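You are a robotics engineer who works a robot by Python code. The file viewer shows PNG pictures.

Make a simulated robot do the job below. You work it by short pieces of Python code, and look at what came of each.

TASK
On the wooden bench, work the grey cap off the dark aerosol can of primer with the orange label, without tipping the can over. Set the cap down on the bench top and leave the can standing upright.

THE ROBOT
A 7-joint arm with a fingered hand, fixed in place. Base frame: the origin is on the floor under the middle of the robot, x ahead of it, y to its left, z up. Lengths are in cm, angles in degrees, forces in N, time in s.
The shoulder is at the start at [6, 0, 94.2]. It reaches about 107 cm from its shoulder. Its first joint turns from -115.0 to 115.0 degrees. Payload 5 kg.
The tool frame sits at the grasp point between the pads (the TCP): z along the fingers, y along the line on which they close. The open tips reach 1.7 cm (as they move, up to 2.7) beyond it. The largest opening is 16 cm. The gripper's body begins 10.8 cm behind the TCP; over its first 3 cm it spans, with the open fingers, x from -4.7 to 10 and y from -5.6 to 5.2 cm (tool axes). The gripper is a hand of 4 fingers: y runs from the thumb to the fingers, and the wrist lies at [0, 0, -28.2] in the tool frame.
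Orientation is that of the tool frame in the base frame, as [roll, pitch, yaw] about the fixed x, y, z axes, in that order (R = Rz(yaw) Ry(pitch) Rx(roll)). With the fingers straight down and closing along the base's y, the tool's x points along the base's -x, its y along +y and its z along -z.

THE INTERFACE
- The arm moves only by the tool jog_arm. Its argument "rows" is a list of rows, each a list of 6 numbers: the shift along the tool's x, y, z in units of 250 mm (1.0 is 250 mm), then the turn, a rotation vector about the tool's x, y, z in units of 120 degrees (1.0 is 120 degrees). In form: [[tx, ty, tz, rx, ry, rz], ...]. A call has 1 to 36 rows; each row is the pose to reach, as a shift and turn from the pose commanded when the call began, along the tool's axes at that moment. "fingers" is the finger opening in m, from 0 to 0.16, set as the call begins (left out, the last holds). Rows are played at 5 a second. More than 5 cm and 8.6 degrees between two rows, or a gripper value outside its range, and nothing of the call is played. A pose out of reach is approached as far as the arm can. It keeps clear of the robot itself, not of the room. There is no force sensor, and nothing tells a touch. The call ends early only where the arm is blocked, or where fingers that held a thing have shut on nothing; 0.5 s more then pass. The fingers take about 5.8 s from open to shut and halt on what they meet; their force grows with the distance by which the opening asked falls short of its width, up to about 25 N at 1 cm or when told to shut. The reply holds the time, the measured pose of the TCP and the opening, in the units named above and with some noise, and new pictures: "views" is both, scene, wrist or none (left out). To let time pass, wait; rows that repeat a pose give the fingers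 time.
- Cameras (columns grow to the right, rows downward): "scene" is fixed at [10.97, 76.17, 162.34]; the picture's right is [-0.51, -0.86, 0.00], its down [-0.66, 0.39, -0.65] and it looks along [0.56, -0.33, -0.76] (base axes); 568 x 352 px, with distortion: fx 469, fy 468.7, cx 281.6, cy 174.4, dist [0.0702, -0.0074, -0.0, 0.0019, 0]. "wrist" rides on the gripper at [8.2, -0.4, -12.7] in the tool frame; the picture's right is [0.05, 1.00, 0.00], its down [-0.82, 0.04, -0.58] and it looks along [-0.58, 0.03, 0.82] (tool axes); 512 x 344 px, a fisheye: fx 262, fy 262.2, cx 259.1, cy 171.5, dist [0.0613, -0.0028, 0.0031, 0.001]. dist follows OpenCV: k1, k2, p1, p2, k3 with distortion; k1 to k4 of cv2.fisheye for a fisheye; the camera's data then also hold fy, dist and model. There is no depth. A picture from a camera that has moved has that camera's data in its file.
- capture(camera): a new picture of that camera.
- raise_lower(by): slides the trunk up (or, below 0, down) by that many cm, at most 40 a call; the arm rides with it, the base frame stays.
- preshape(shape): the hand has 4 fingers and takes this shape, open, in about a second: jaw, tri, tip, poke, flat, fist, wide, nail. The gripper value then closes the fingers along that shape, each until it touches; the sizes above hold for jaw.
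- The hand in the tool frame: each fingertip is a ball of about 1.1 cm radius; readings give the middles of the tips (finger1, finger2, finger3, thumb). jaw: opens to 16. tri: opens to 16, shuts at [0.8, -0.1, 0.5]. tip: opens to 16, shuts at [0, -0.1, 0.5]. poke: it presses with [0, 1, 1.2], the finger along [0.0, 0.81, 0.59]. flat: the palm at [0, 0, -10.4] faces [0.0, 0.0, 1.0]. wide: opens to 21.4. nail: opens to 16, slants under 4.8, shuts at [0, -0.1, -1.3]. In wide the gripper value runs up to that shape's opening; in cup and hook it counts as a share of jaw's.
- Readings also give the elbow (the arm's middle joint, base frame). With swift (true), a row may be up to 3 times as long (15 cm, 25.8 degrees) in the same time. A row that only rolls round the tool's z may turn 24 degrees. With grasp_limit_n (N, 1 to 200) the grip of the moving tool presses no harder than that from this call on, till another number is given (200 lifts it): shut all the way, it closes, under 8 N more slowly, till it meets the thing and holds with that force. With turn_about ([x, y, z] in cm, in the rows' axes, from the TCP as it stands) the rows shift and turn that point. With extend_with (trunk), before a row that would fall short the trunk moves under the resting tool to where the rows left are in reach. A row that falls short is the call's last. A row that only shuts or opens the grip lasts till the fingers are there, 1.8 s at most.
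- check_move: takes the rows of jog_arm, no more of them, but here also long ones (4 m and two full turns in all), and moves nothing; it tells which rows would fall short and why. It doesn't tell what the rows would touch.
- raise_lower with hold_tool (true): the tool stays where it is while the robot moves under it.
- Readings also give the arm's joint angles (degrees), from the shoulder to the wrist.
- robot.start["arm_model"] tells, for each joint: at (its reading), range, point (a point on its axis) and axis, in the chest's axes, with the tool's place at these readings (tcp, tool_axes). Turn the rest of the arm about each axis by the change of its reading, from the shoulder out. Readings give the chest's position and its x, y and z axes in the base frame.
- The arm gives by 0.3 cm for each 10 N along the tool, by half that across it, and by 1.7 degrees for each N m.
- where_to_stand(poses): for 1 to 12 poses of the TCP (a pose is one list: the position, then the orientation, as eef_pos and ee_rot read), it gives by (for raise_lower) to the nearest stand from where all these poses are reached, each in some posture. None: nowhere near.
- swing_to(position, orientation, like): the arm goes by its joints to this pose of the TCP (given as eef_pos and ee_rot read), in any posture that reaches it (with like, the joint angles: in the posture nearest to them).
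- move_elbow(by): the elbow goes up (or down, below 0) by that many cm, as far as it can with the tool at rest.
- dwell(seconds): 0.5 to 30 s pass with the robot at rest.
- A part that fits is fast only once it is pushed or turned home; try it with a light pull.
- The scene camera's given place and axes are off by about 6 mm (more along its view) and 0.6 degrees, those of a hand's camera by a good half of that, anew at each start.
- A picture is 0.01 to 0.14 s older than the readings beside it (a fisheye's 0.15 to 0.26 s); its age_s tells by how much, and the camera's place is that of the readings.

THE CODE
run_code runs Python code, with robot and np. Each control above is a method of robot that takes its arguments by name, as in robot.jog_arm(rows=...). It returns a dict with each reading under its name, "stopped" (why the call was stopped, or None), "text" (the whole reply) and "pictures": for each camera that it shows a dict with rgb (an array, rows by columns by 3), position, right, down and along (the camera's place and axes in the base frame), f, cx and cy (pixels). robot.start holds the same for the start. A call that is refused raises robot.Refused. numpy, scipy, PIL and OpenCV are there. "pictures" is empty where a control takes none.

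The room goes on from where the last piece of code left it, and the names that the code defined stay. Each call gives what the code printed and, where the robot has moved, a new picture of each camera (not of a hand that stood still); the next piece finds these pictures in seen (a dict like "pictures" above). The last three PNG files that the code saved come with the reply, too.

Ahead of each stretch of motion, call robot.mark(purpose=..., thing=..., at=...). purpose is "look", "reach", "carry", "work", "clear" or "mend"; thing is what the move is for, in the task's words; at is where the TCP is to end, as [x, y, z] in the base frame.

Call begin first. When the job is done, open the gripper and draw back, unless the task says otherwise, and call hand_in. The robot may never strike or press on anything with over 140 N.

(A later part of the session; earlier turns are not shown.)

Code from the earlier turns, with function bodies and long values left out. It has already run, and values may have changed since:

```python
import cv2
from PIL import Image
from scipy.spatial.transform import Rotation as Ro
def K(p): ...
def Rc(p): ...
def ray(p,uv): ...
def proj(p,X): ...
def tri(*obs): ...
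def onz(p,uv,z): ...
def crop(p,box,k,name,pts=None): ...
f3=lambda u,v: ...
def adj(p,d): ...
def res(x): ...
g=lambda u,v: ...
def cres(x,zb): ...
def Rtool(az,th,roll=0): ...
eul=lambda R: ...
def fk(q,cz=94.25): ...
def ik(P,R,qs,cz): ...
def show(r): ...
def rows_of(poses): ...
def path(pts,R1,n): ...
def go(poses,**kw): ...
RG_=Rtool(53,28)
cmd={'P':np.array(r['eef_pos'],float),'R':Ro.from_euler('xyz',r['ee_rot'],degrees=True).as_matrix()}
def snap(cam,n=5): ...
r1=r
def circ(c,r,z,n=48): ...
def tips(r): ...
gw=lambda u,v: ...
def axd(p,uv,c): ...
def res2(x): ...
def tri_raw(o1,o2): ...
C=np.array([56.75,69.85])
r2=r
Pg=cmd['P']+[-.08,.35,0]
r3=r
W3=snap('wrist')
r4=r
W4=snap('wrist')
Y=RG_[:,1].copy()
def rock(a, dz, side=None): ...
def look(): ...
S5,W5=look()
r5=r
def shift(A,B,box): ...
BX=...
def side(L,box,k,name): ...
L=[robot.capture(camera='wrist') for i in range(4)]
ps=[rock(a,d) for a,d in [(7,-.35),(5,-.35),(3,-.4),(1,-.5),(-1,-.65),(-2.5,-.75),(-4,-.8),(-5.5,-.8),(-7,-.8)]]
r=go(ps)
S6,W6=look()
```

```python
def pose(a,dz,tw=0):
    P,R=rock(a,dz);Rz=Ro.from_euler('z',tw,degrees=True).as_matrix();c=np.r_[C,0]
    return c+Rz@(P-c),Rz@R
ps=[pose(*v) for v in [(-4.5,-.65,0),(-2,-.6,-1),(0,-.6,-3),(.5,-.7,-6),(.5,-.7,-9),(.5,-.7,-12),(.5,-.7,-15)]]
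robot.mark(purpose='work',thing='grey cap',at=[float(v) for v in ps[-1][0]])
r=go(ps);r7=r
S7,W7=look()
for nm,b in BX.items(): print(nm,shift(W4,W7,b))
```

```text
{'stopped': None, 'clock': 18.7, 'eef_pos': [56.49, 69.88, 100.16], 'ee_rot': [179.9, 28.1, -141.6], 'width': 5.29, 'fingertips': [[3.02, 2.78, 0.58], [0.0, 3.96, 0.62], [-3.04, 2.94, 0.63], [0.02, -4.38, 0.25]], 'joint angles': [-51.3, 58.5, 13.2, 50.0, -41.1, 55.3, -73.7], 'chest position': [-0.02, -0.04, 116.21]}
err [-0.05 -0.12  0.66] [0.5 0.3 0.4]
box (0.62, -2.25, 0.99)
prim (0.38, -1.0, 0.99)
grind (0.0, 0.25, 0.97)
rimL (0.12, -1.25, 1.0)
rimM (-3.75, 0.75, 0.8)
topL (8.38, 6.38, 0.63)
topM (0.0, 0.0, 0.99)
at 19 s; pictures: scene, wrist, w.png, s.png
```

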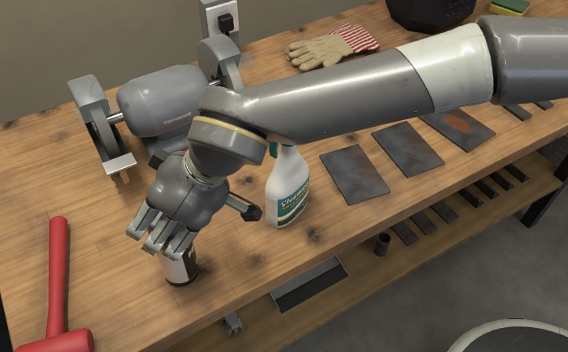

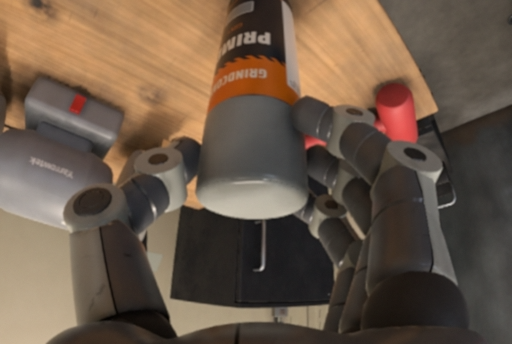

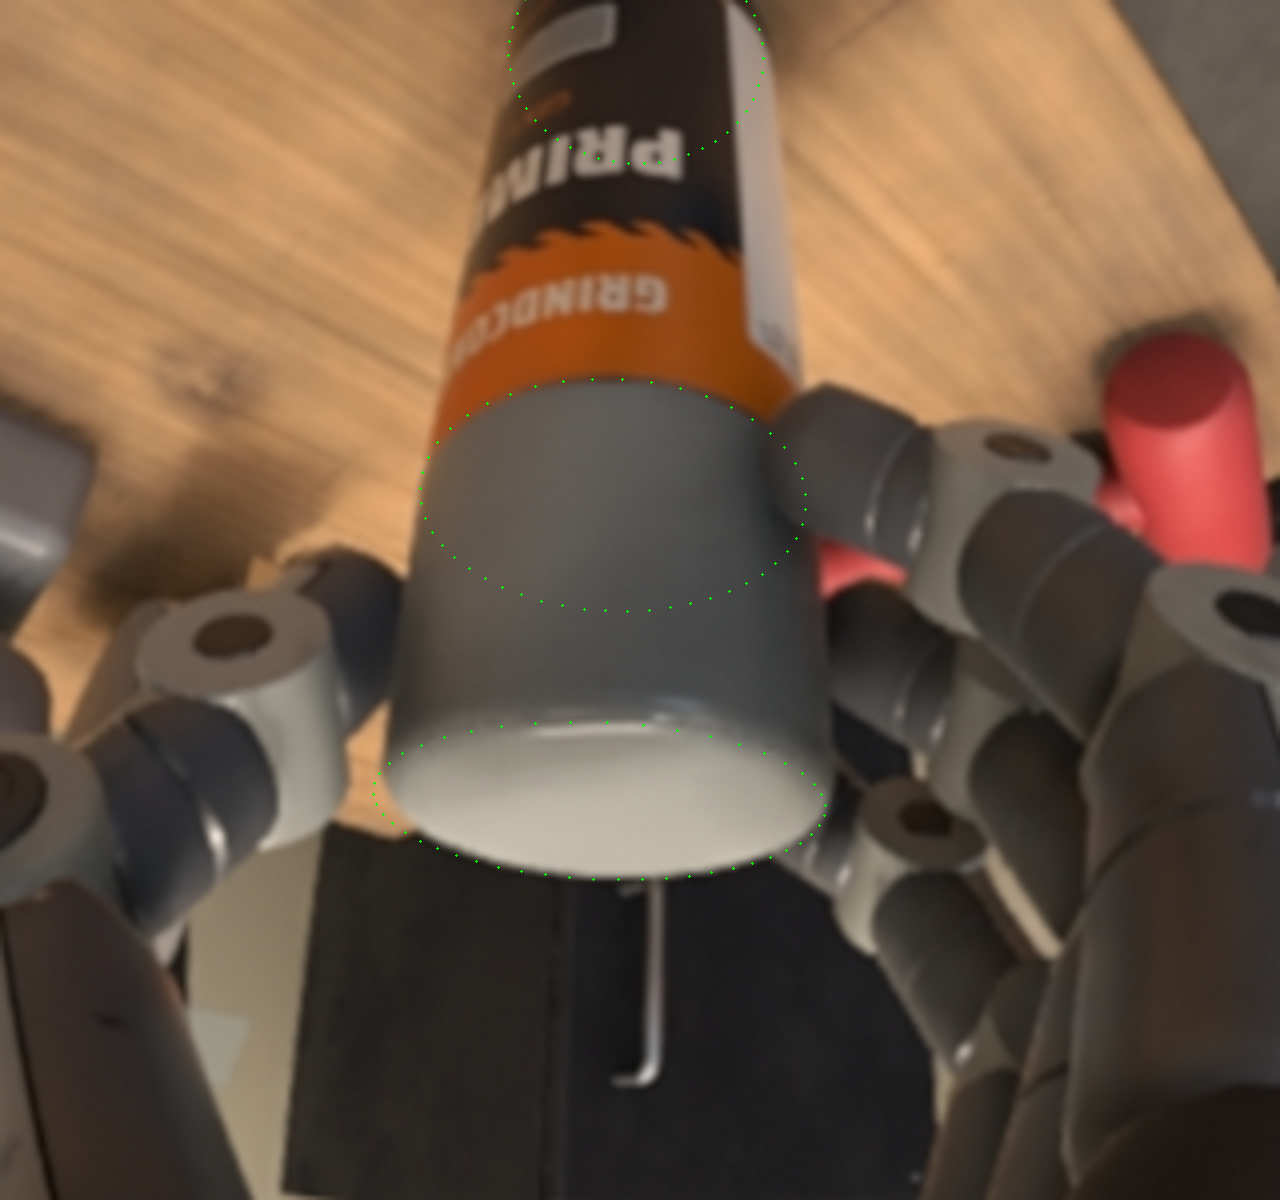

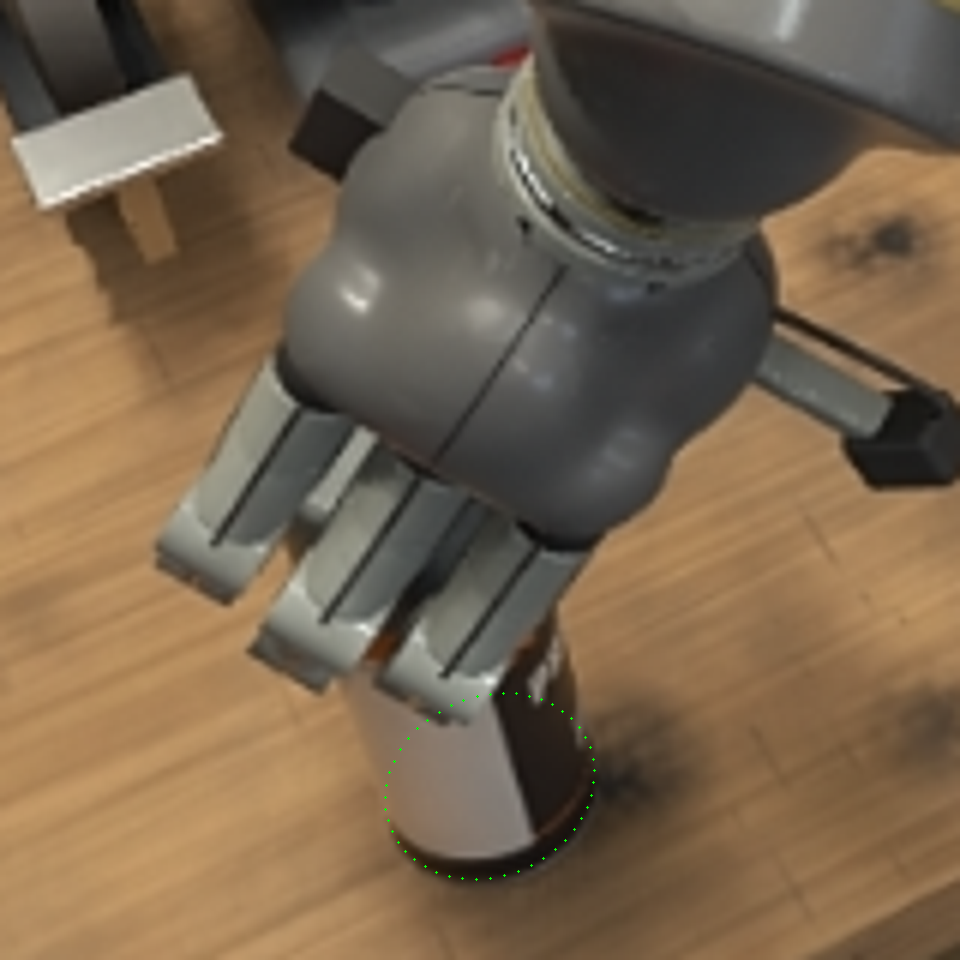

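```python
n=28;ps=[]
for i in range(1,n+1):
    a=5.5*np.sin(2*np.pi*i/8);dz=np.interp(i,[0,6,20,28],[-.7,-.35,0,.2]);tw=np.interp(i,[0,8],[-15,0])
    ps.append(pose(a,dz,tw))
ps+=[pose(0,d) for d in [.4,.6,.8]]
robot.mark(purpose='work',thing='grey cap',at=[float(v) for v in ps[-1][0]])
r=go(ps);r8=r
S8,W8=look()
for nm,b in BX.items(): print(nm,shift(W4,W8,b))
```

```text
{'stopped': None, 'clock': 25.1, 'eef_pos': [56.6, 69.79, 101.0], 'ee_rot': [-179.8, 28.0, -127.1], 'width': 5.26, 'fingertips': [[2.93, 2.76, 0.62], [0.0, 3.96, 0.62], [-3.04, 2.94, 0.63], [0.02, -4.38, 0.25]], 'joint angles': [-45.3, 57.5, 20.7, 52.2, -38.6, 53.0, -91.3], 'chest position': [0.05, 0.04, 116.21]}
err [ 0.07 -0.13  0.03] [-0.1 -0.1 -0.2]
box (-1.0, 0.75, 1.0)
prim (-0.75, 0.38, 1.0)
grind (-0.38, 0.12, 1.0)
rimL (-0.38, -0.12, 1.0)
rimM (-0.5, 0.0, 0.98)
topL (0.12, 0.38, 1.0)
topM (-0.88, 0.12, 1.0)
at 25 s; pictures: scene, wrist, w.png, s.png
```

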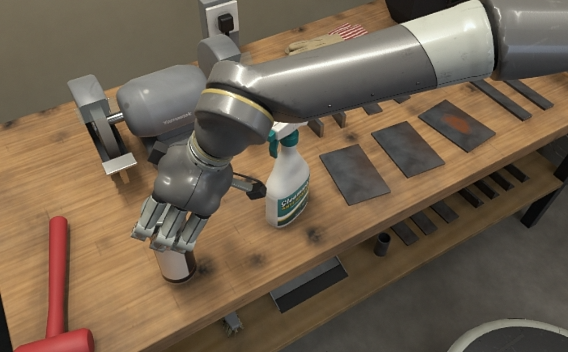

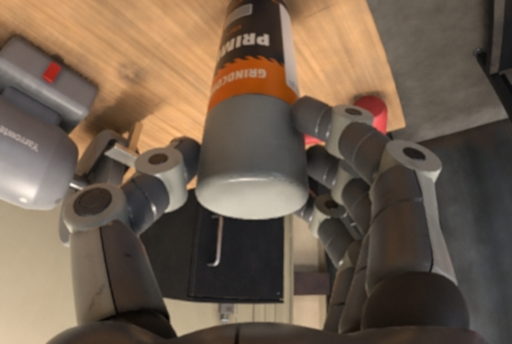

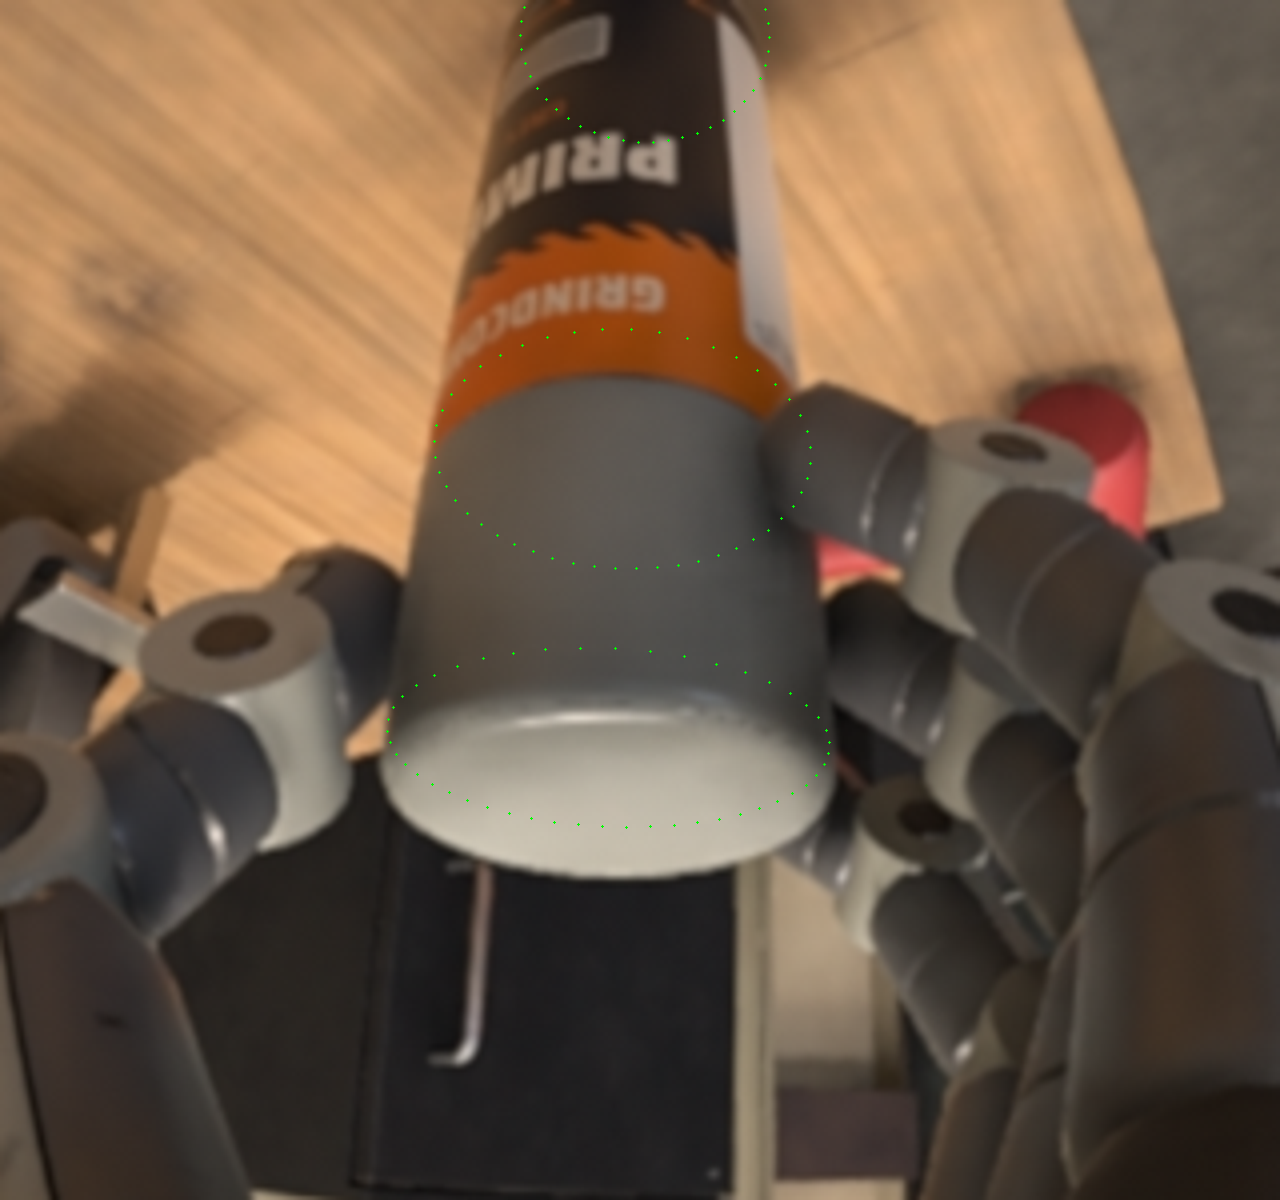

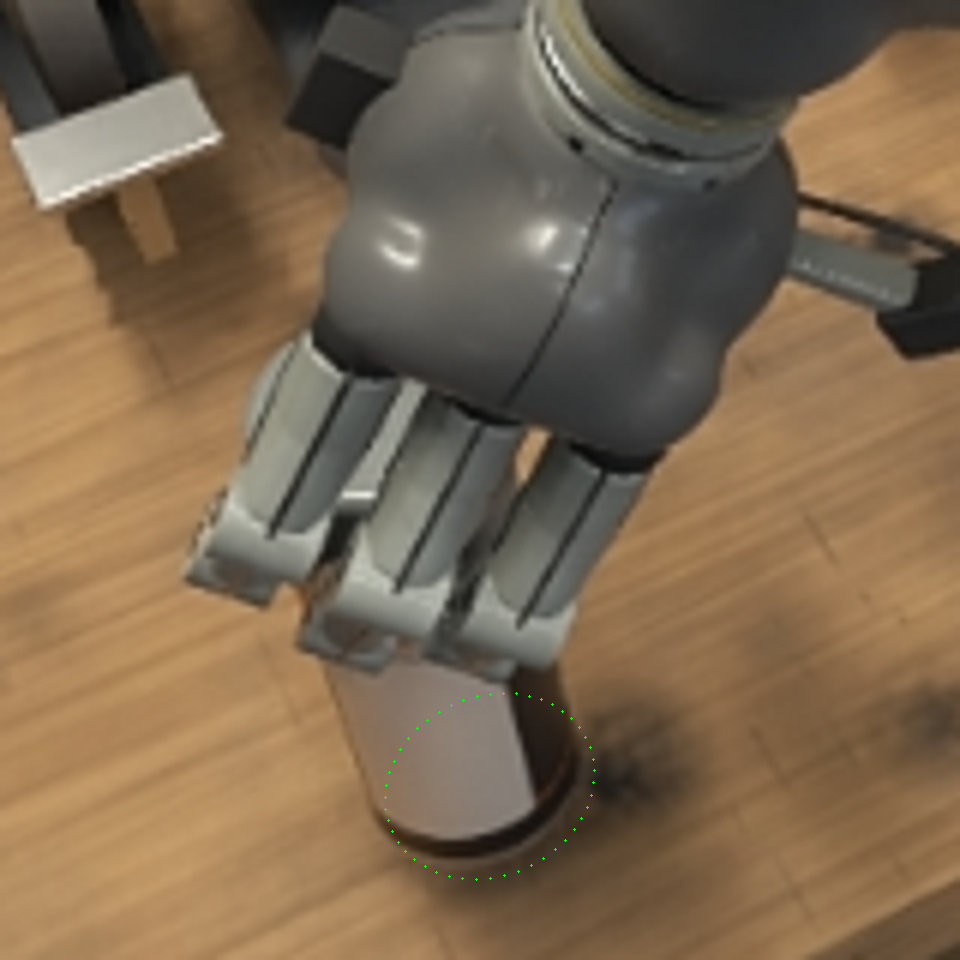

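```python
R2=Rtool(53,24)
mid=Pg+.5*RG_[:,2]-.1*Y+[0,0,.8]
P2=mid-.5*R2[:,2]
robot.mark(purpose='mend',thing='grey cap',at=[float(v) for v in P2])
r=go([pose(0,d) for d in [.45,.15,0]])
r=go([pose(0,0)]*2+path([P2],R2,4),fingers=.074)
r=go([(P2,R2)],fingers=0.,grasp_limit_n=9);r9=r
print(tips(r).round(2))
S9,W9=look()
```

```text
{'stopped': None, 'clock': 25.9, 'eef_pos': [56.5, 69.81, 100.2], 'ee_rot': [-179.8, 28.1, -126.8], 'width': 5.26, 'fingertips': [[2.93, 2.76, 0.62], [0.0, 3.96, 0.62], [-3.04, 2.94, 0.63], [0.02, -4.38, 0.25]], 'joint angles': [-45.4, 57.9, 20.5, 52.4, -38.6, 52.1, -90.8], 'chest position': [0.05, 0.03, 116.21]}
err [-0.03 -0.11  0.03] [-0.  -0.2  0.1]
{'stopped': None, 'clock': 28.3, 'eef_pos': [56.7, 69.68, 100.92], 'ee_rot': [-179.7, 24.1, -126.9], 'width': 7.46, 'fingertips': [[2.95, 4.71, 0.63], [0.07, 4.79, 0.62], [-3.0, 4.77, 0.59], [0.01, -5.13, 0.38]], 'joint angles': [-46.7, 61.2, 20.3, 43.6, -39.5, 62.8, -97.2], 'chest position': [0.05, 0.03, 116.21]}
err [ 0.07 -0.21 -0.07] [-0.1 -0.3 -0. ]
{'stopped': None, 'clock': 31.2, 'eef_pos': [56.65, 69.68, 100.9], 'ee_rot': [-179.8, 24.1, -127.1], 'width': 5.31, 'fingertips': [[3.02, 2.04, 0.62], [0.0, 3.74, 0.57], [-2.97, 3.32, 0.65], [0.01, -4.66, 0.42]], 'joint angles': [-46.7, 61.1, 20.3, 43.6, -39.4, 62.8, -97.1], 'chest position': [0.04, 0.02, 116.2]}
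err [ 0.02 -0.21 -0.09] [-0.  -0.2 -0.2]
[[ 53.52  68.91  99.09]
 [ 53.81  72.12 100.37]
 [ 55.8   74.06 101.51]
 [ 60.46  66.99 100.53]]
at 31 s; pictures: scene, wrist, w.png, s.png
```

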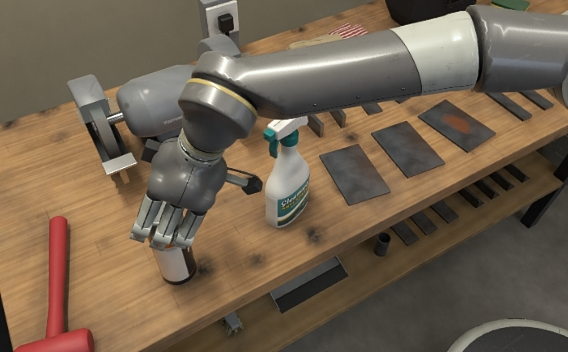

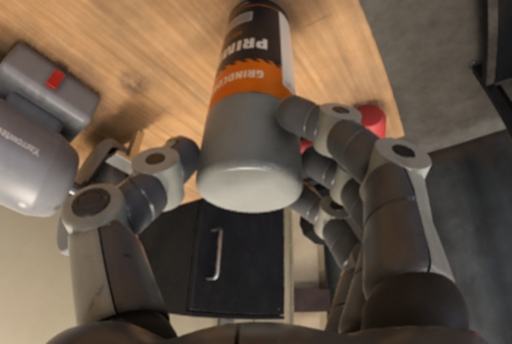

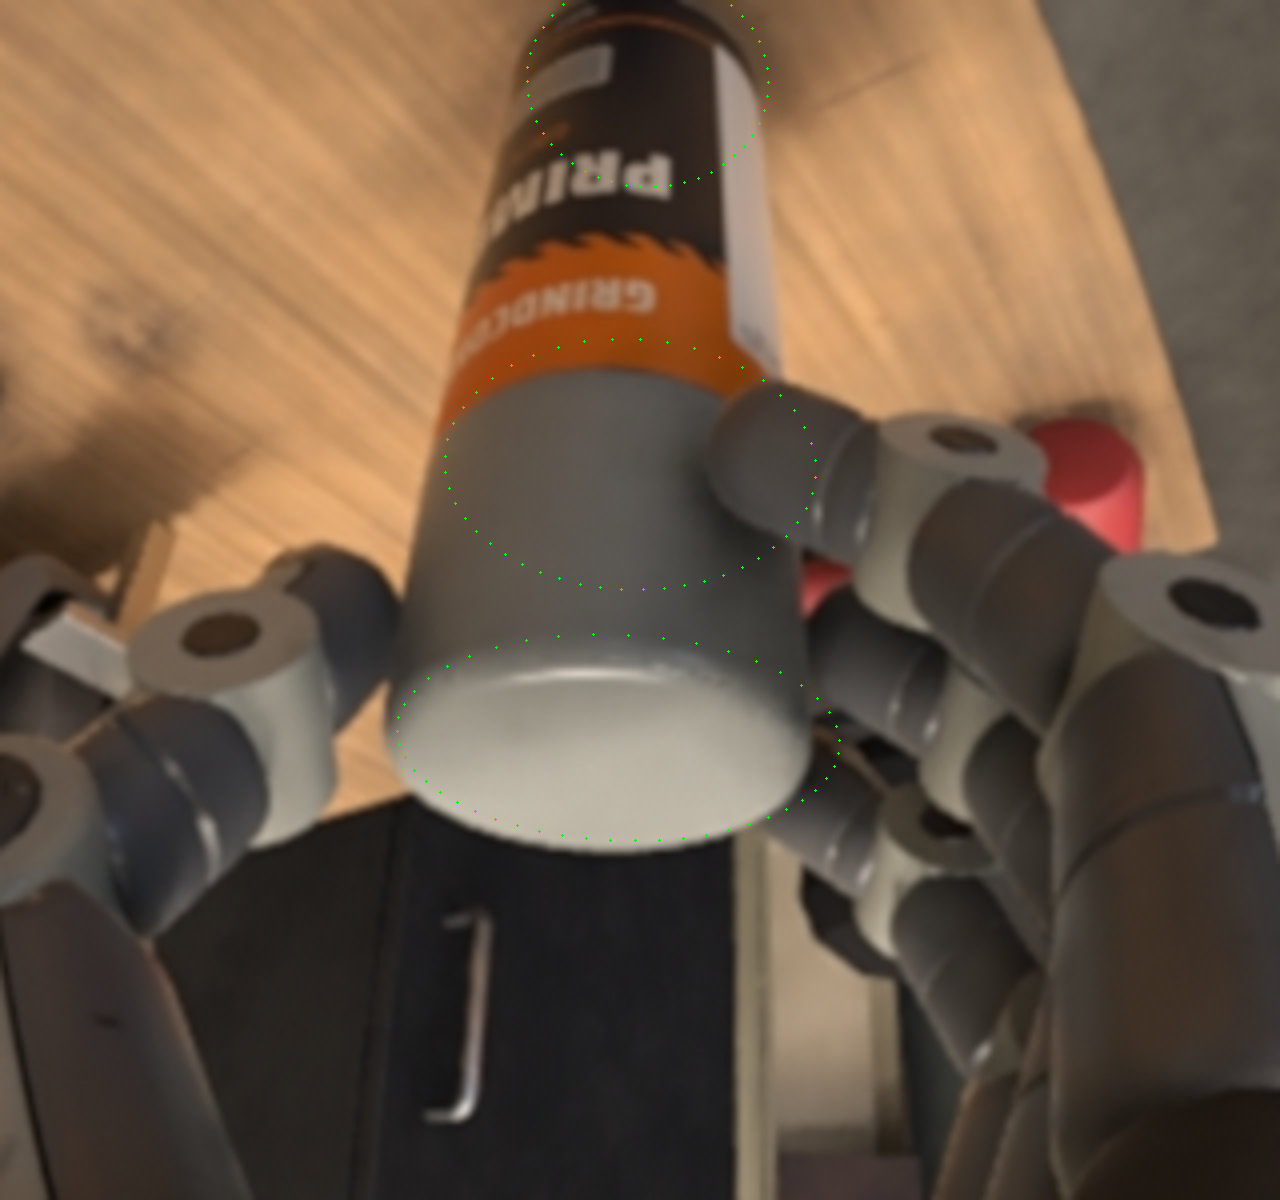

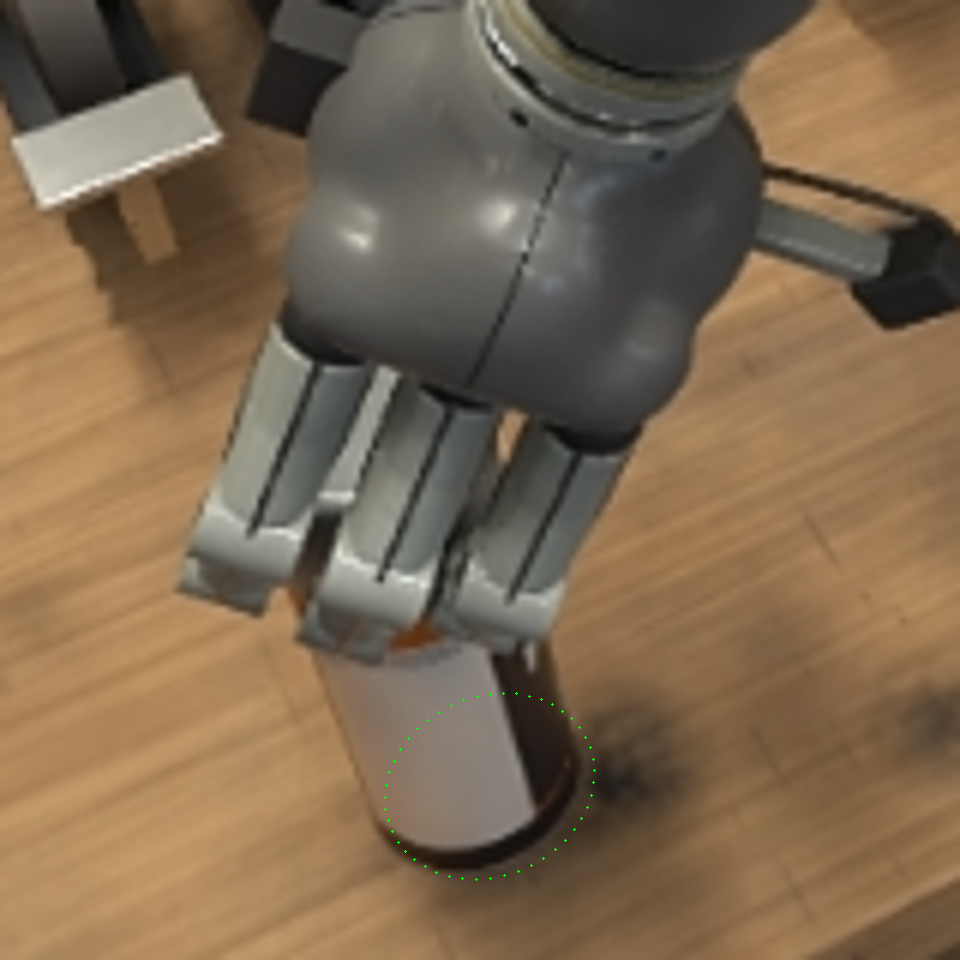

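```python
robot.mark(purpose='work',thing='grey cap',at=[float(v) for v in P2+[0,0,1]])
r=go([(P2+[0,0,.125*i],R2) for i in range(1,9)]);r10=r
S10,W10=look()
BX2=dict(box=(232,10,256,27),prim=(230,36,270,54),grind=(226,66,268,84),rimL=(205,95,228,113),rimM=(230,86,275,100),topM=(230,203,280,219))
for nm,b in BX2.items(): print(nm,shift(W9,W10,b))
```

```text
{'stopped': None, 'clock': 33.3, 'eef_pos': [56.68, 69.82, 101.96], 'ee_rot': [-179.9, 23.8, -127.0], 'width': 5.23, 'fingertips': [[3.0, 2.0, 0.66], [0.0, 3.74, 0.57], [-2.97, 3.32, 0.65], [0.01, -4.66, 0.42]], 'joint angles': [-47.0, 61.2, 20.2, 41.8, -39.6, 65.1, -98.4], 'chest position': [0.06, 0.04, 116.2]}
err [ 0.05 -0.07 -0.03] [-0.2  0.  -0. ]
box (-0.62, 1.12, 0.99)
prim (-0.62, 0.62, 1.0)
grind (-0.62, 0.12, 1.0)
rimL (0.5, -2.88, 1.0)
rimM (-0.12, -0.25, 0.97)
topM (-0.5, -0.12, 1.0)
at 33 s; pictures: scene, wrist, w.png, s.png
```

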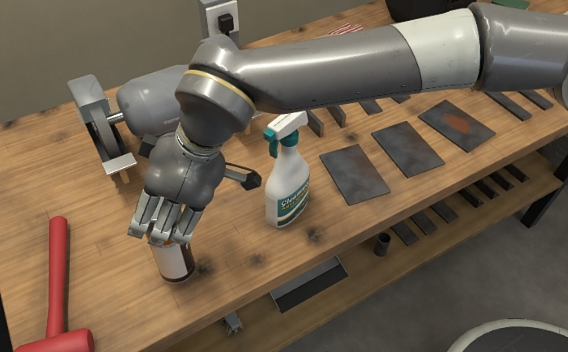

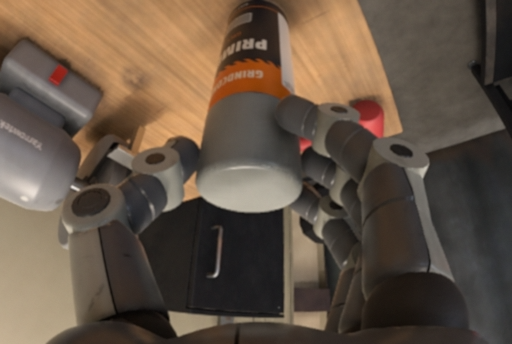

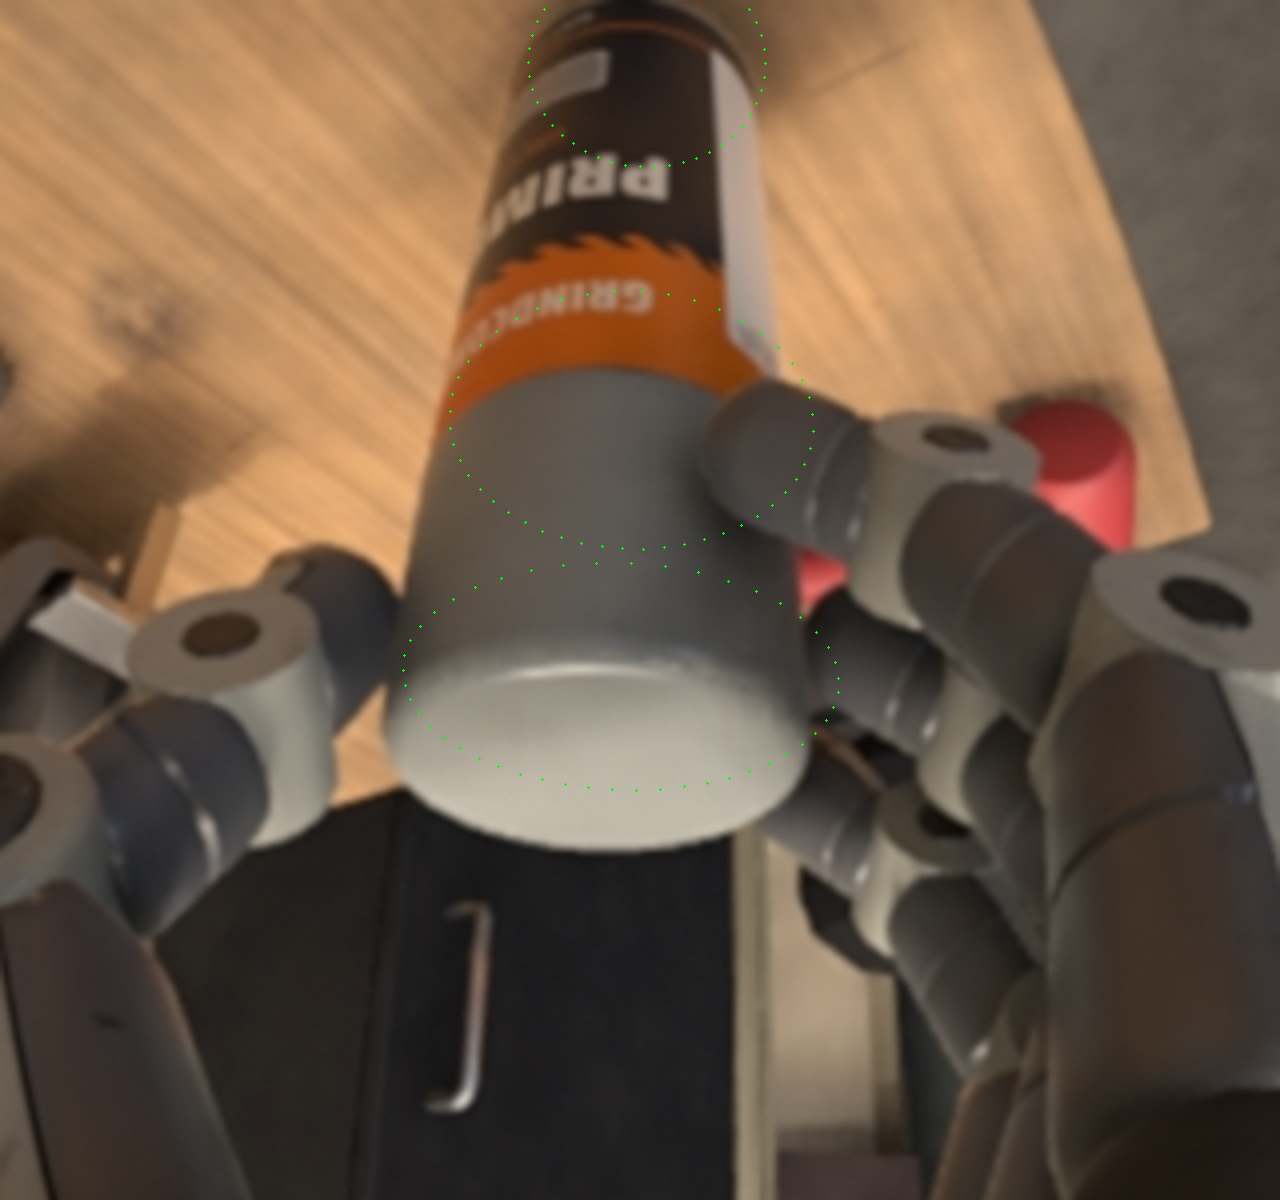

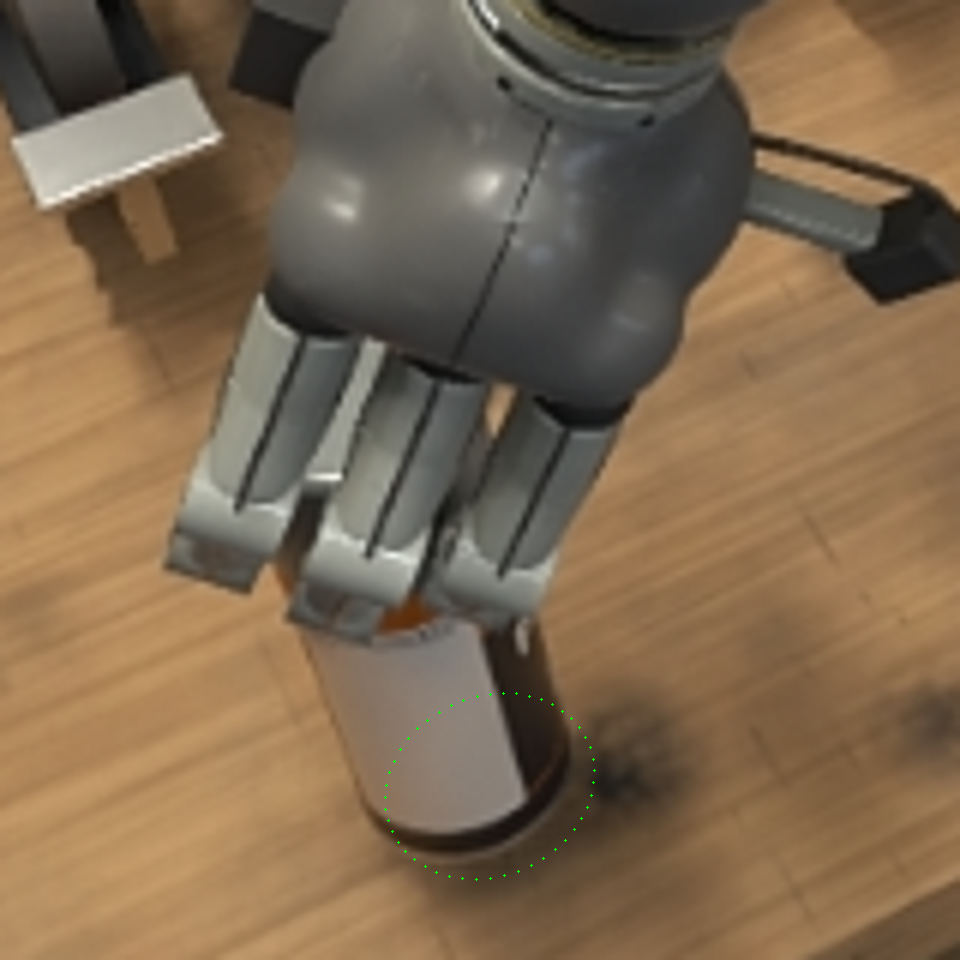

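```python
robot.mark(purpose='mend',thing='grey cap',at=[float(v) for v in Pg])
r=go([(P2+d,R2) for d in [[-.25,-.15,.7],[-.42,-.3,.35],[-.42,-.3,.1],[-.42,-.3,0]]])
r=go([(cmd['P'],R2)]*4+path([Pg],RG_,4),fingers=.074,grasp_limit_n=200)
r=go([(Pg,RG_)],fingers=0.);r11=r
print(tips(r).round(2))
S11,W11=look()
for nm,b in BX.items(): print(nm,shift(W4,W11,b))
```

```text
{'stopped': None, 'clock': 34.6, 'eef_pos': [56.1, 69.52, 100.94], 'ee_rot': [-179.8, 23.9, -127.0], 'width': 5.23, 'fingertips': [[3.0, 2.0, 0.66], [0.0, 3.74, 0.57], [-2.97, 3.32, 0.65], [0.01, -4.66, 0.42]], 'joint angles': [-46.6, 60.2, 20.3, 45.4, -39.3, 62.2, -96.5], 'chest position': [0.05, 0.03, 116.21]}
err [-0.11 -0.07 -0.05] [-0.2 -0.1 -0.1]
{'stopped': None, 'clock': 37.4, 'eef_pos': [56.44, 69.84, 100.16], 'ee_rot': [-179.7, 27.9, -127.0], 'width': 7.38, 'fingertips': [[3.04, 4.71, 0.67], [-0.01, 4.61, 0.58], [-2.98, 4.66, 0.72], [-0.01, -4.99, 0.38]], 'joint angles': [-45.5, 58.0, 20.4, 52.4, -38.5, 52.2, -90.8], 'chest position': [0.03, 0.01, 116.21]}
err [-0.09 -0.08 -0.01] [-0.2 -0.2 -0.1]
{'stopped': None, 'clock': 40.1, 'eef_pos': [56.44, 69.82, 100.11], 'ee_rot': [-179.7, 27.6, -127.1], 'width': 5.27, 'fingertips': [[3.06, 2.28, 0.64], [0.1, 3.54, 0.59], [-3.02, 2.88, 0.53], [-0.01, -4.72, 0.44]], 'joint angles': [-45.4, 58.1, 20.5, 52.2, -38.5, 52.5, -91.0], 'chest position': [0.04, 0.02, 116.2]}
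err [-0.09 -0.1  -0.06] [-0.5  0.  -0.2]
[[ 53.17  69.27  98.11]
 [ 53.74  72.11  99.52]
 [ 55.91  73.89 101.03]
 [ 60.33  67.13  99.75]]
box (-2.25, 0.88, 0.99)
prim (-3.38, 2.12, 1.0)
grind (-4.5, 3.0, 0.99)
rimL (-3.75, 2.25, 1.0)
rimM (-5.88, 3.38, 0.91)
topL (-3.5, 2.75, 0.96)
topM (-3.38, 1.0, 1.0)
at 40 s; pictures: scene, wrist, w.png, s.png
```

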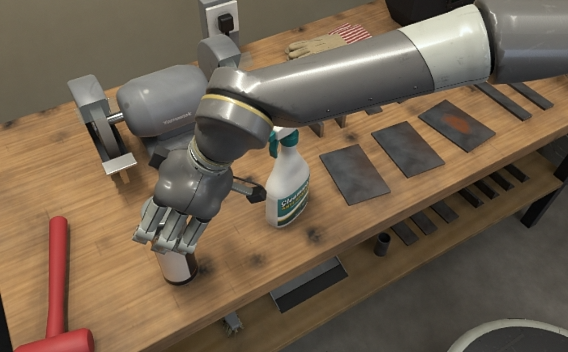

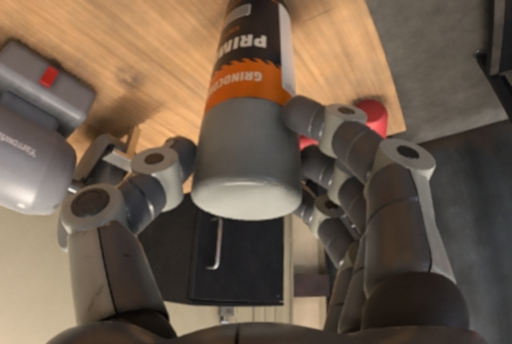

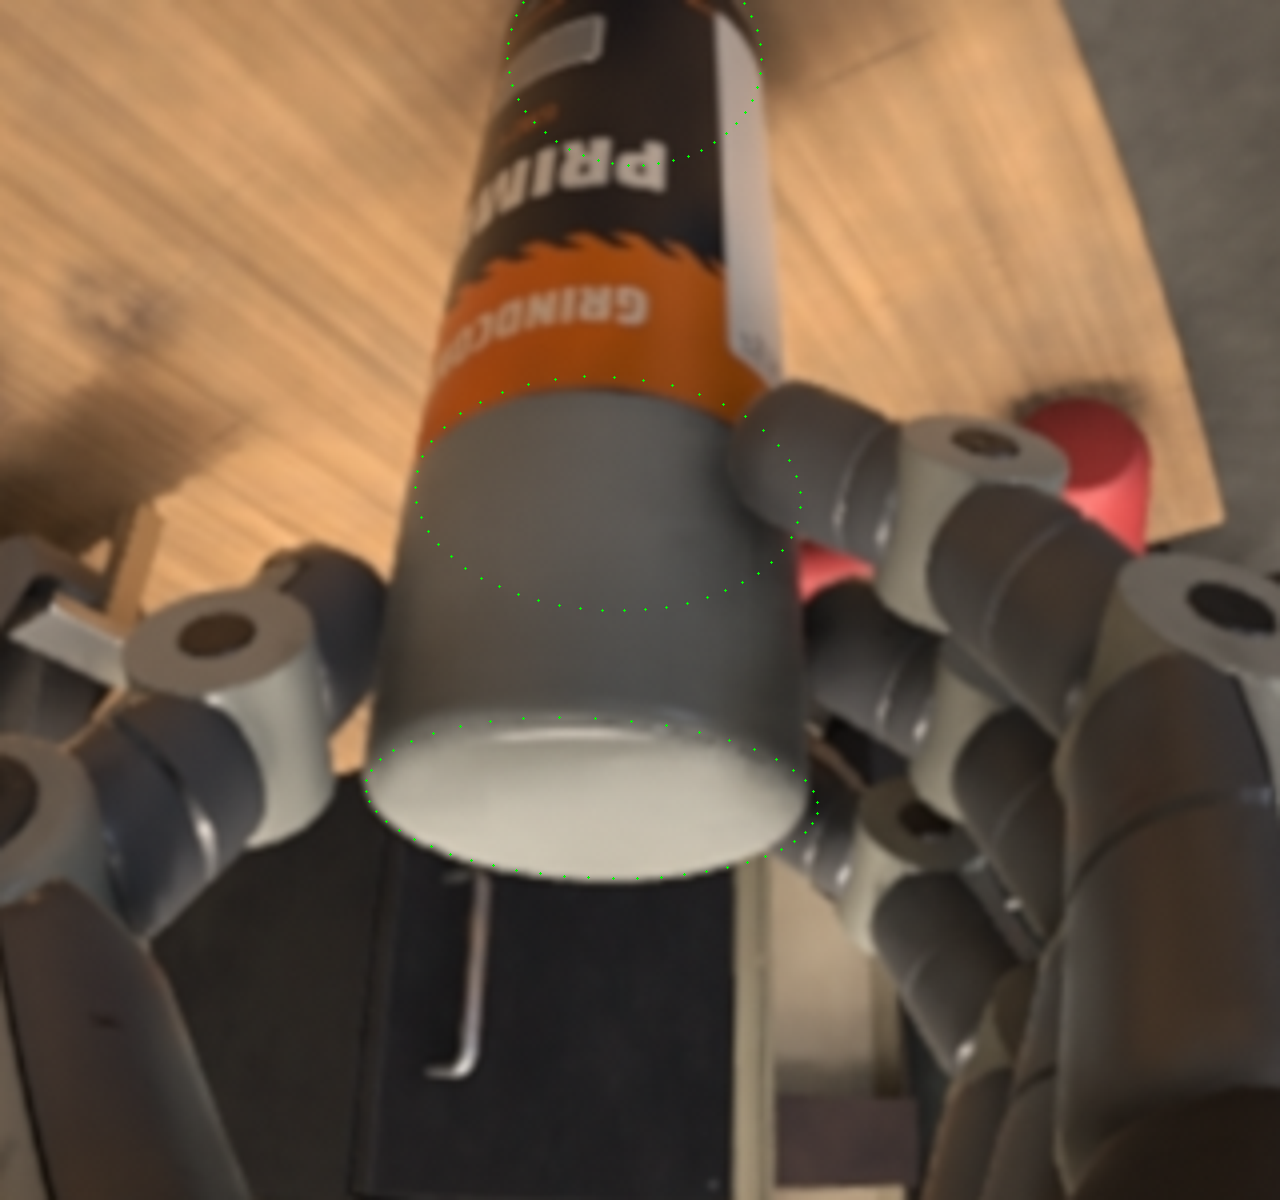

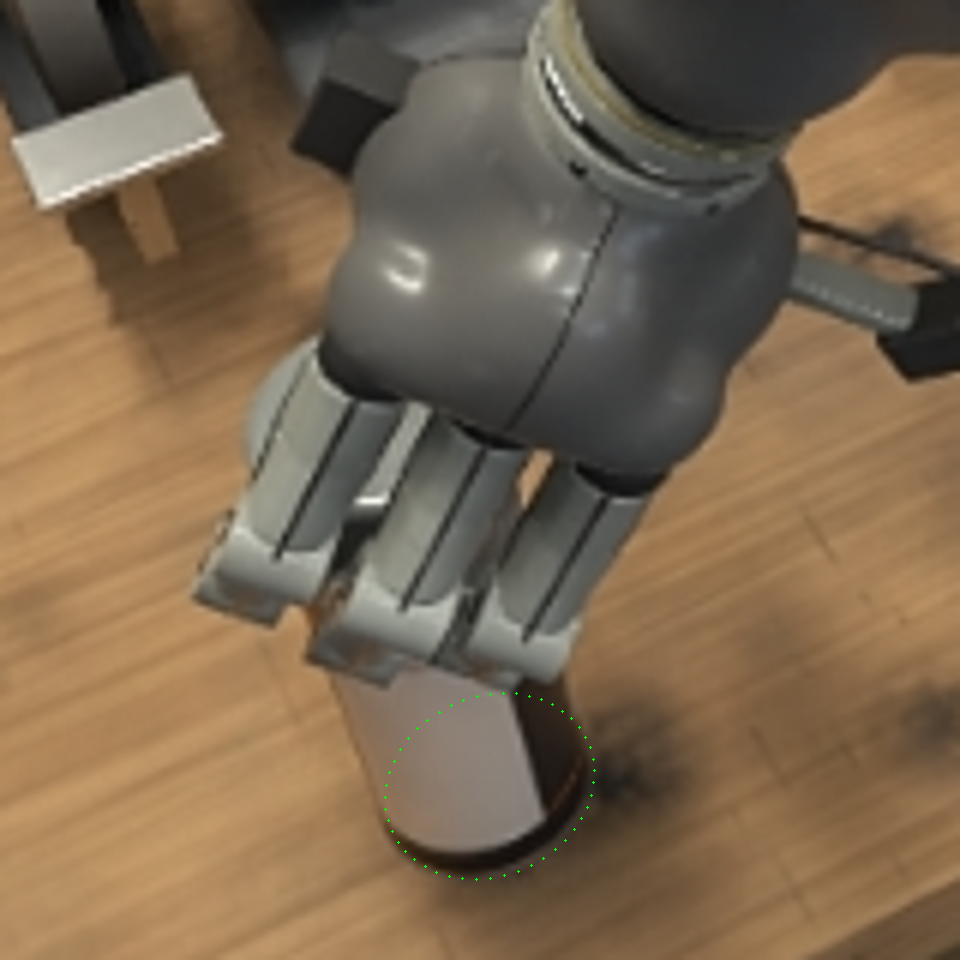

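```python
ps=[pose(*v) for v in [(0,-.4),(.5,-.8),(2,-1.0),(4,-1.1),(6,-1.2),(8,-1.25),(10,-1.3),(12,-1.3),(14,-1.3)]]
robot.mark(purpose='work',thing='grey cap',at=[float(v) for v in ps[-1][0]])
r=go(ps);r12=r
S12,W12=look()
for nm,b in BX.items(): print(nm,shift(W11,W12,b))
```

```text
{'stopped': None, 'clock': 42.4, 'eef_pos': [55.84, 70.12, 100.45], 'ee_rot': [-164.7, 27.6, -120.0], 'width': 5.27, 'fingertips': [[2.98, 2.22, 0.62], [0.02, 3.51, 0.55], [-2.97, 2.76, 0.57], [-0.01, -4.72, 0.44]], 'joint angles': [-54.9, 58.0, 10.7, 51.6, -47.7, 54.7, -84.6], 'chest position': [0.04, -0.11, 116.08]}
err [-0.08 -0.26  0.94] [ 0.6  0.1 -0.1]
box (-1.12, 14.0, 0.72)
prim (14.0, -0.75, 0.76)
grind (4.75, -3.38, 0.85)
rimL (2.25, -2.12, 0.9)
rimM (2.25, -1.88, 0.58)
topL (-3.25, -1.5, 0.98)
topM (0.5, 1.75, 1.0)
at 42 s; pictures: scene, wrist, w.png, s.png
```

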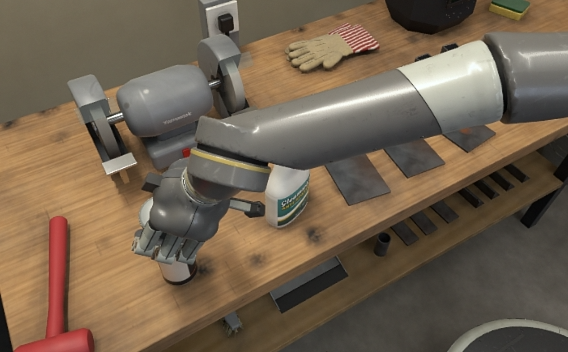

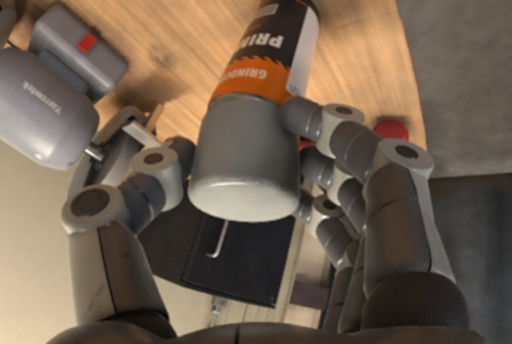

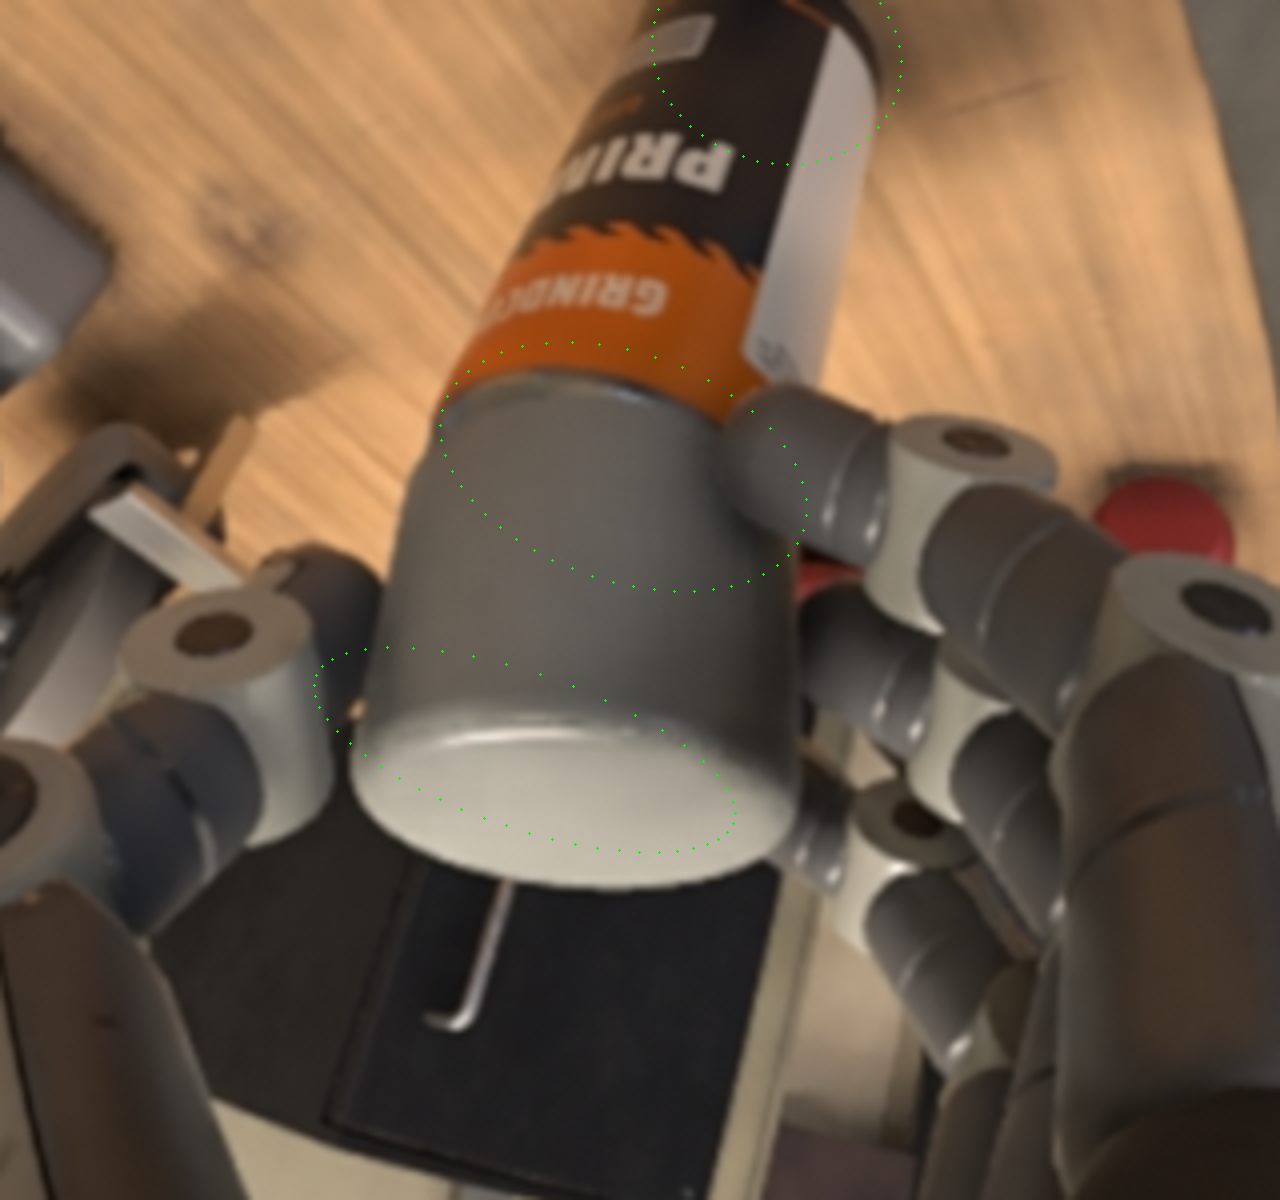

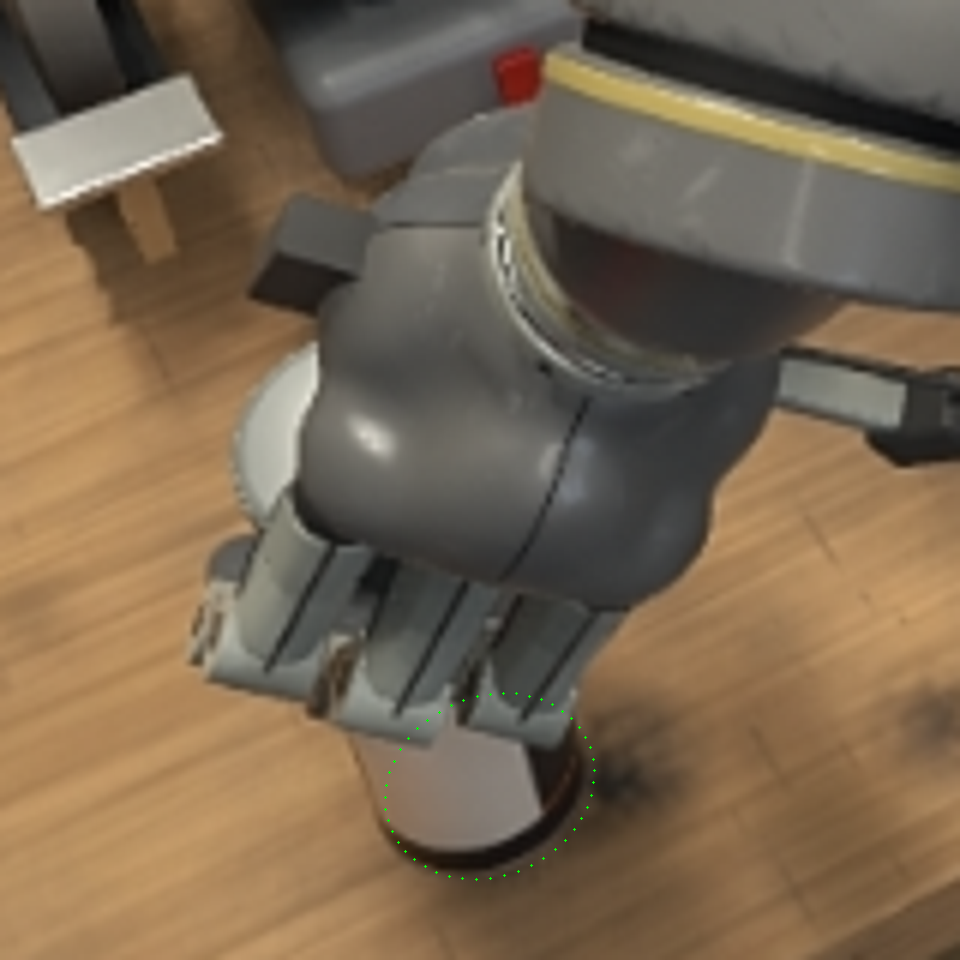

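```python
ps=[pose(*v) for v in [(14,-.9),(14,-.5),(14,-.2),(14,.1),(14,.4),(13,.8),(12,1.2),(11,1.7)]]
robot.mark(purpose='work',thing='grey cap',at=[float(v) for v in ps[-1][0]])
r=go(ps);r13=r
S13,W13=look()
```

```text
{'stopped': None, 'clock': 44.4, 'eef_pos': [56.0, 70.22, 102.35], 'ee_rot': [-167.8, 27.1, -121.3], 'width': 5.23, 'fingertips': [[2.98, 2.22, 0.62], [0.03, 3.52, 0.6], [-3.07, 2.8, 0.56], [-0.01, -4.72, 0.44]], 'joint angles': [-53.1, 57.3, 12.8, 49.4, -45.6, 58.1, -88.9], 'chest position': [0.02, 0.02, 116.07]}
err [-0.06 -0.05 -0.04] [-0.2  0.3  0. ]
at 44 s; pictures: scene, wrist, w.png, s.png
```

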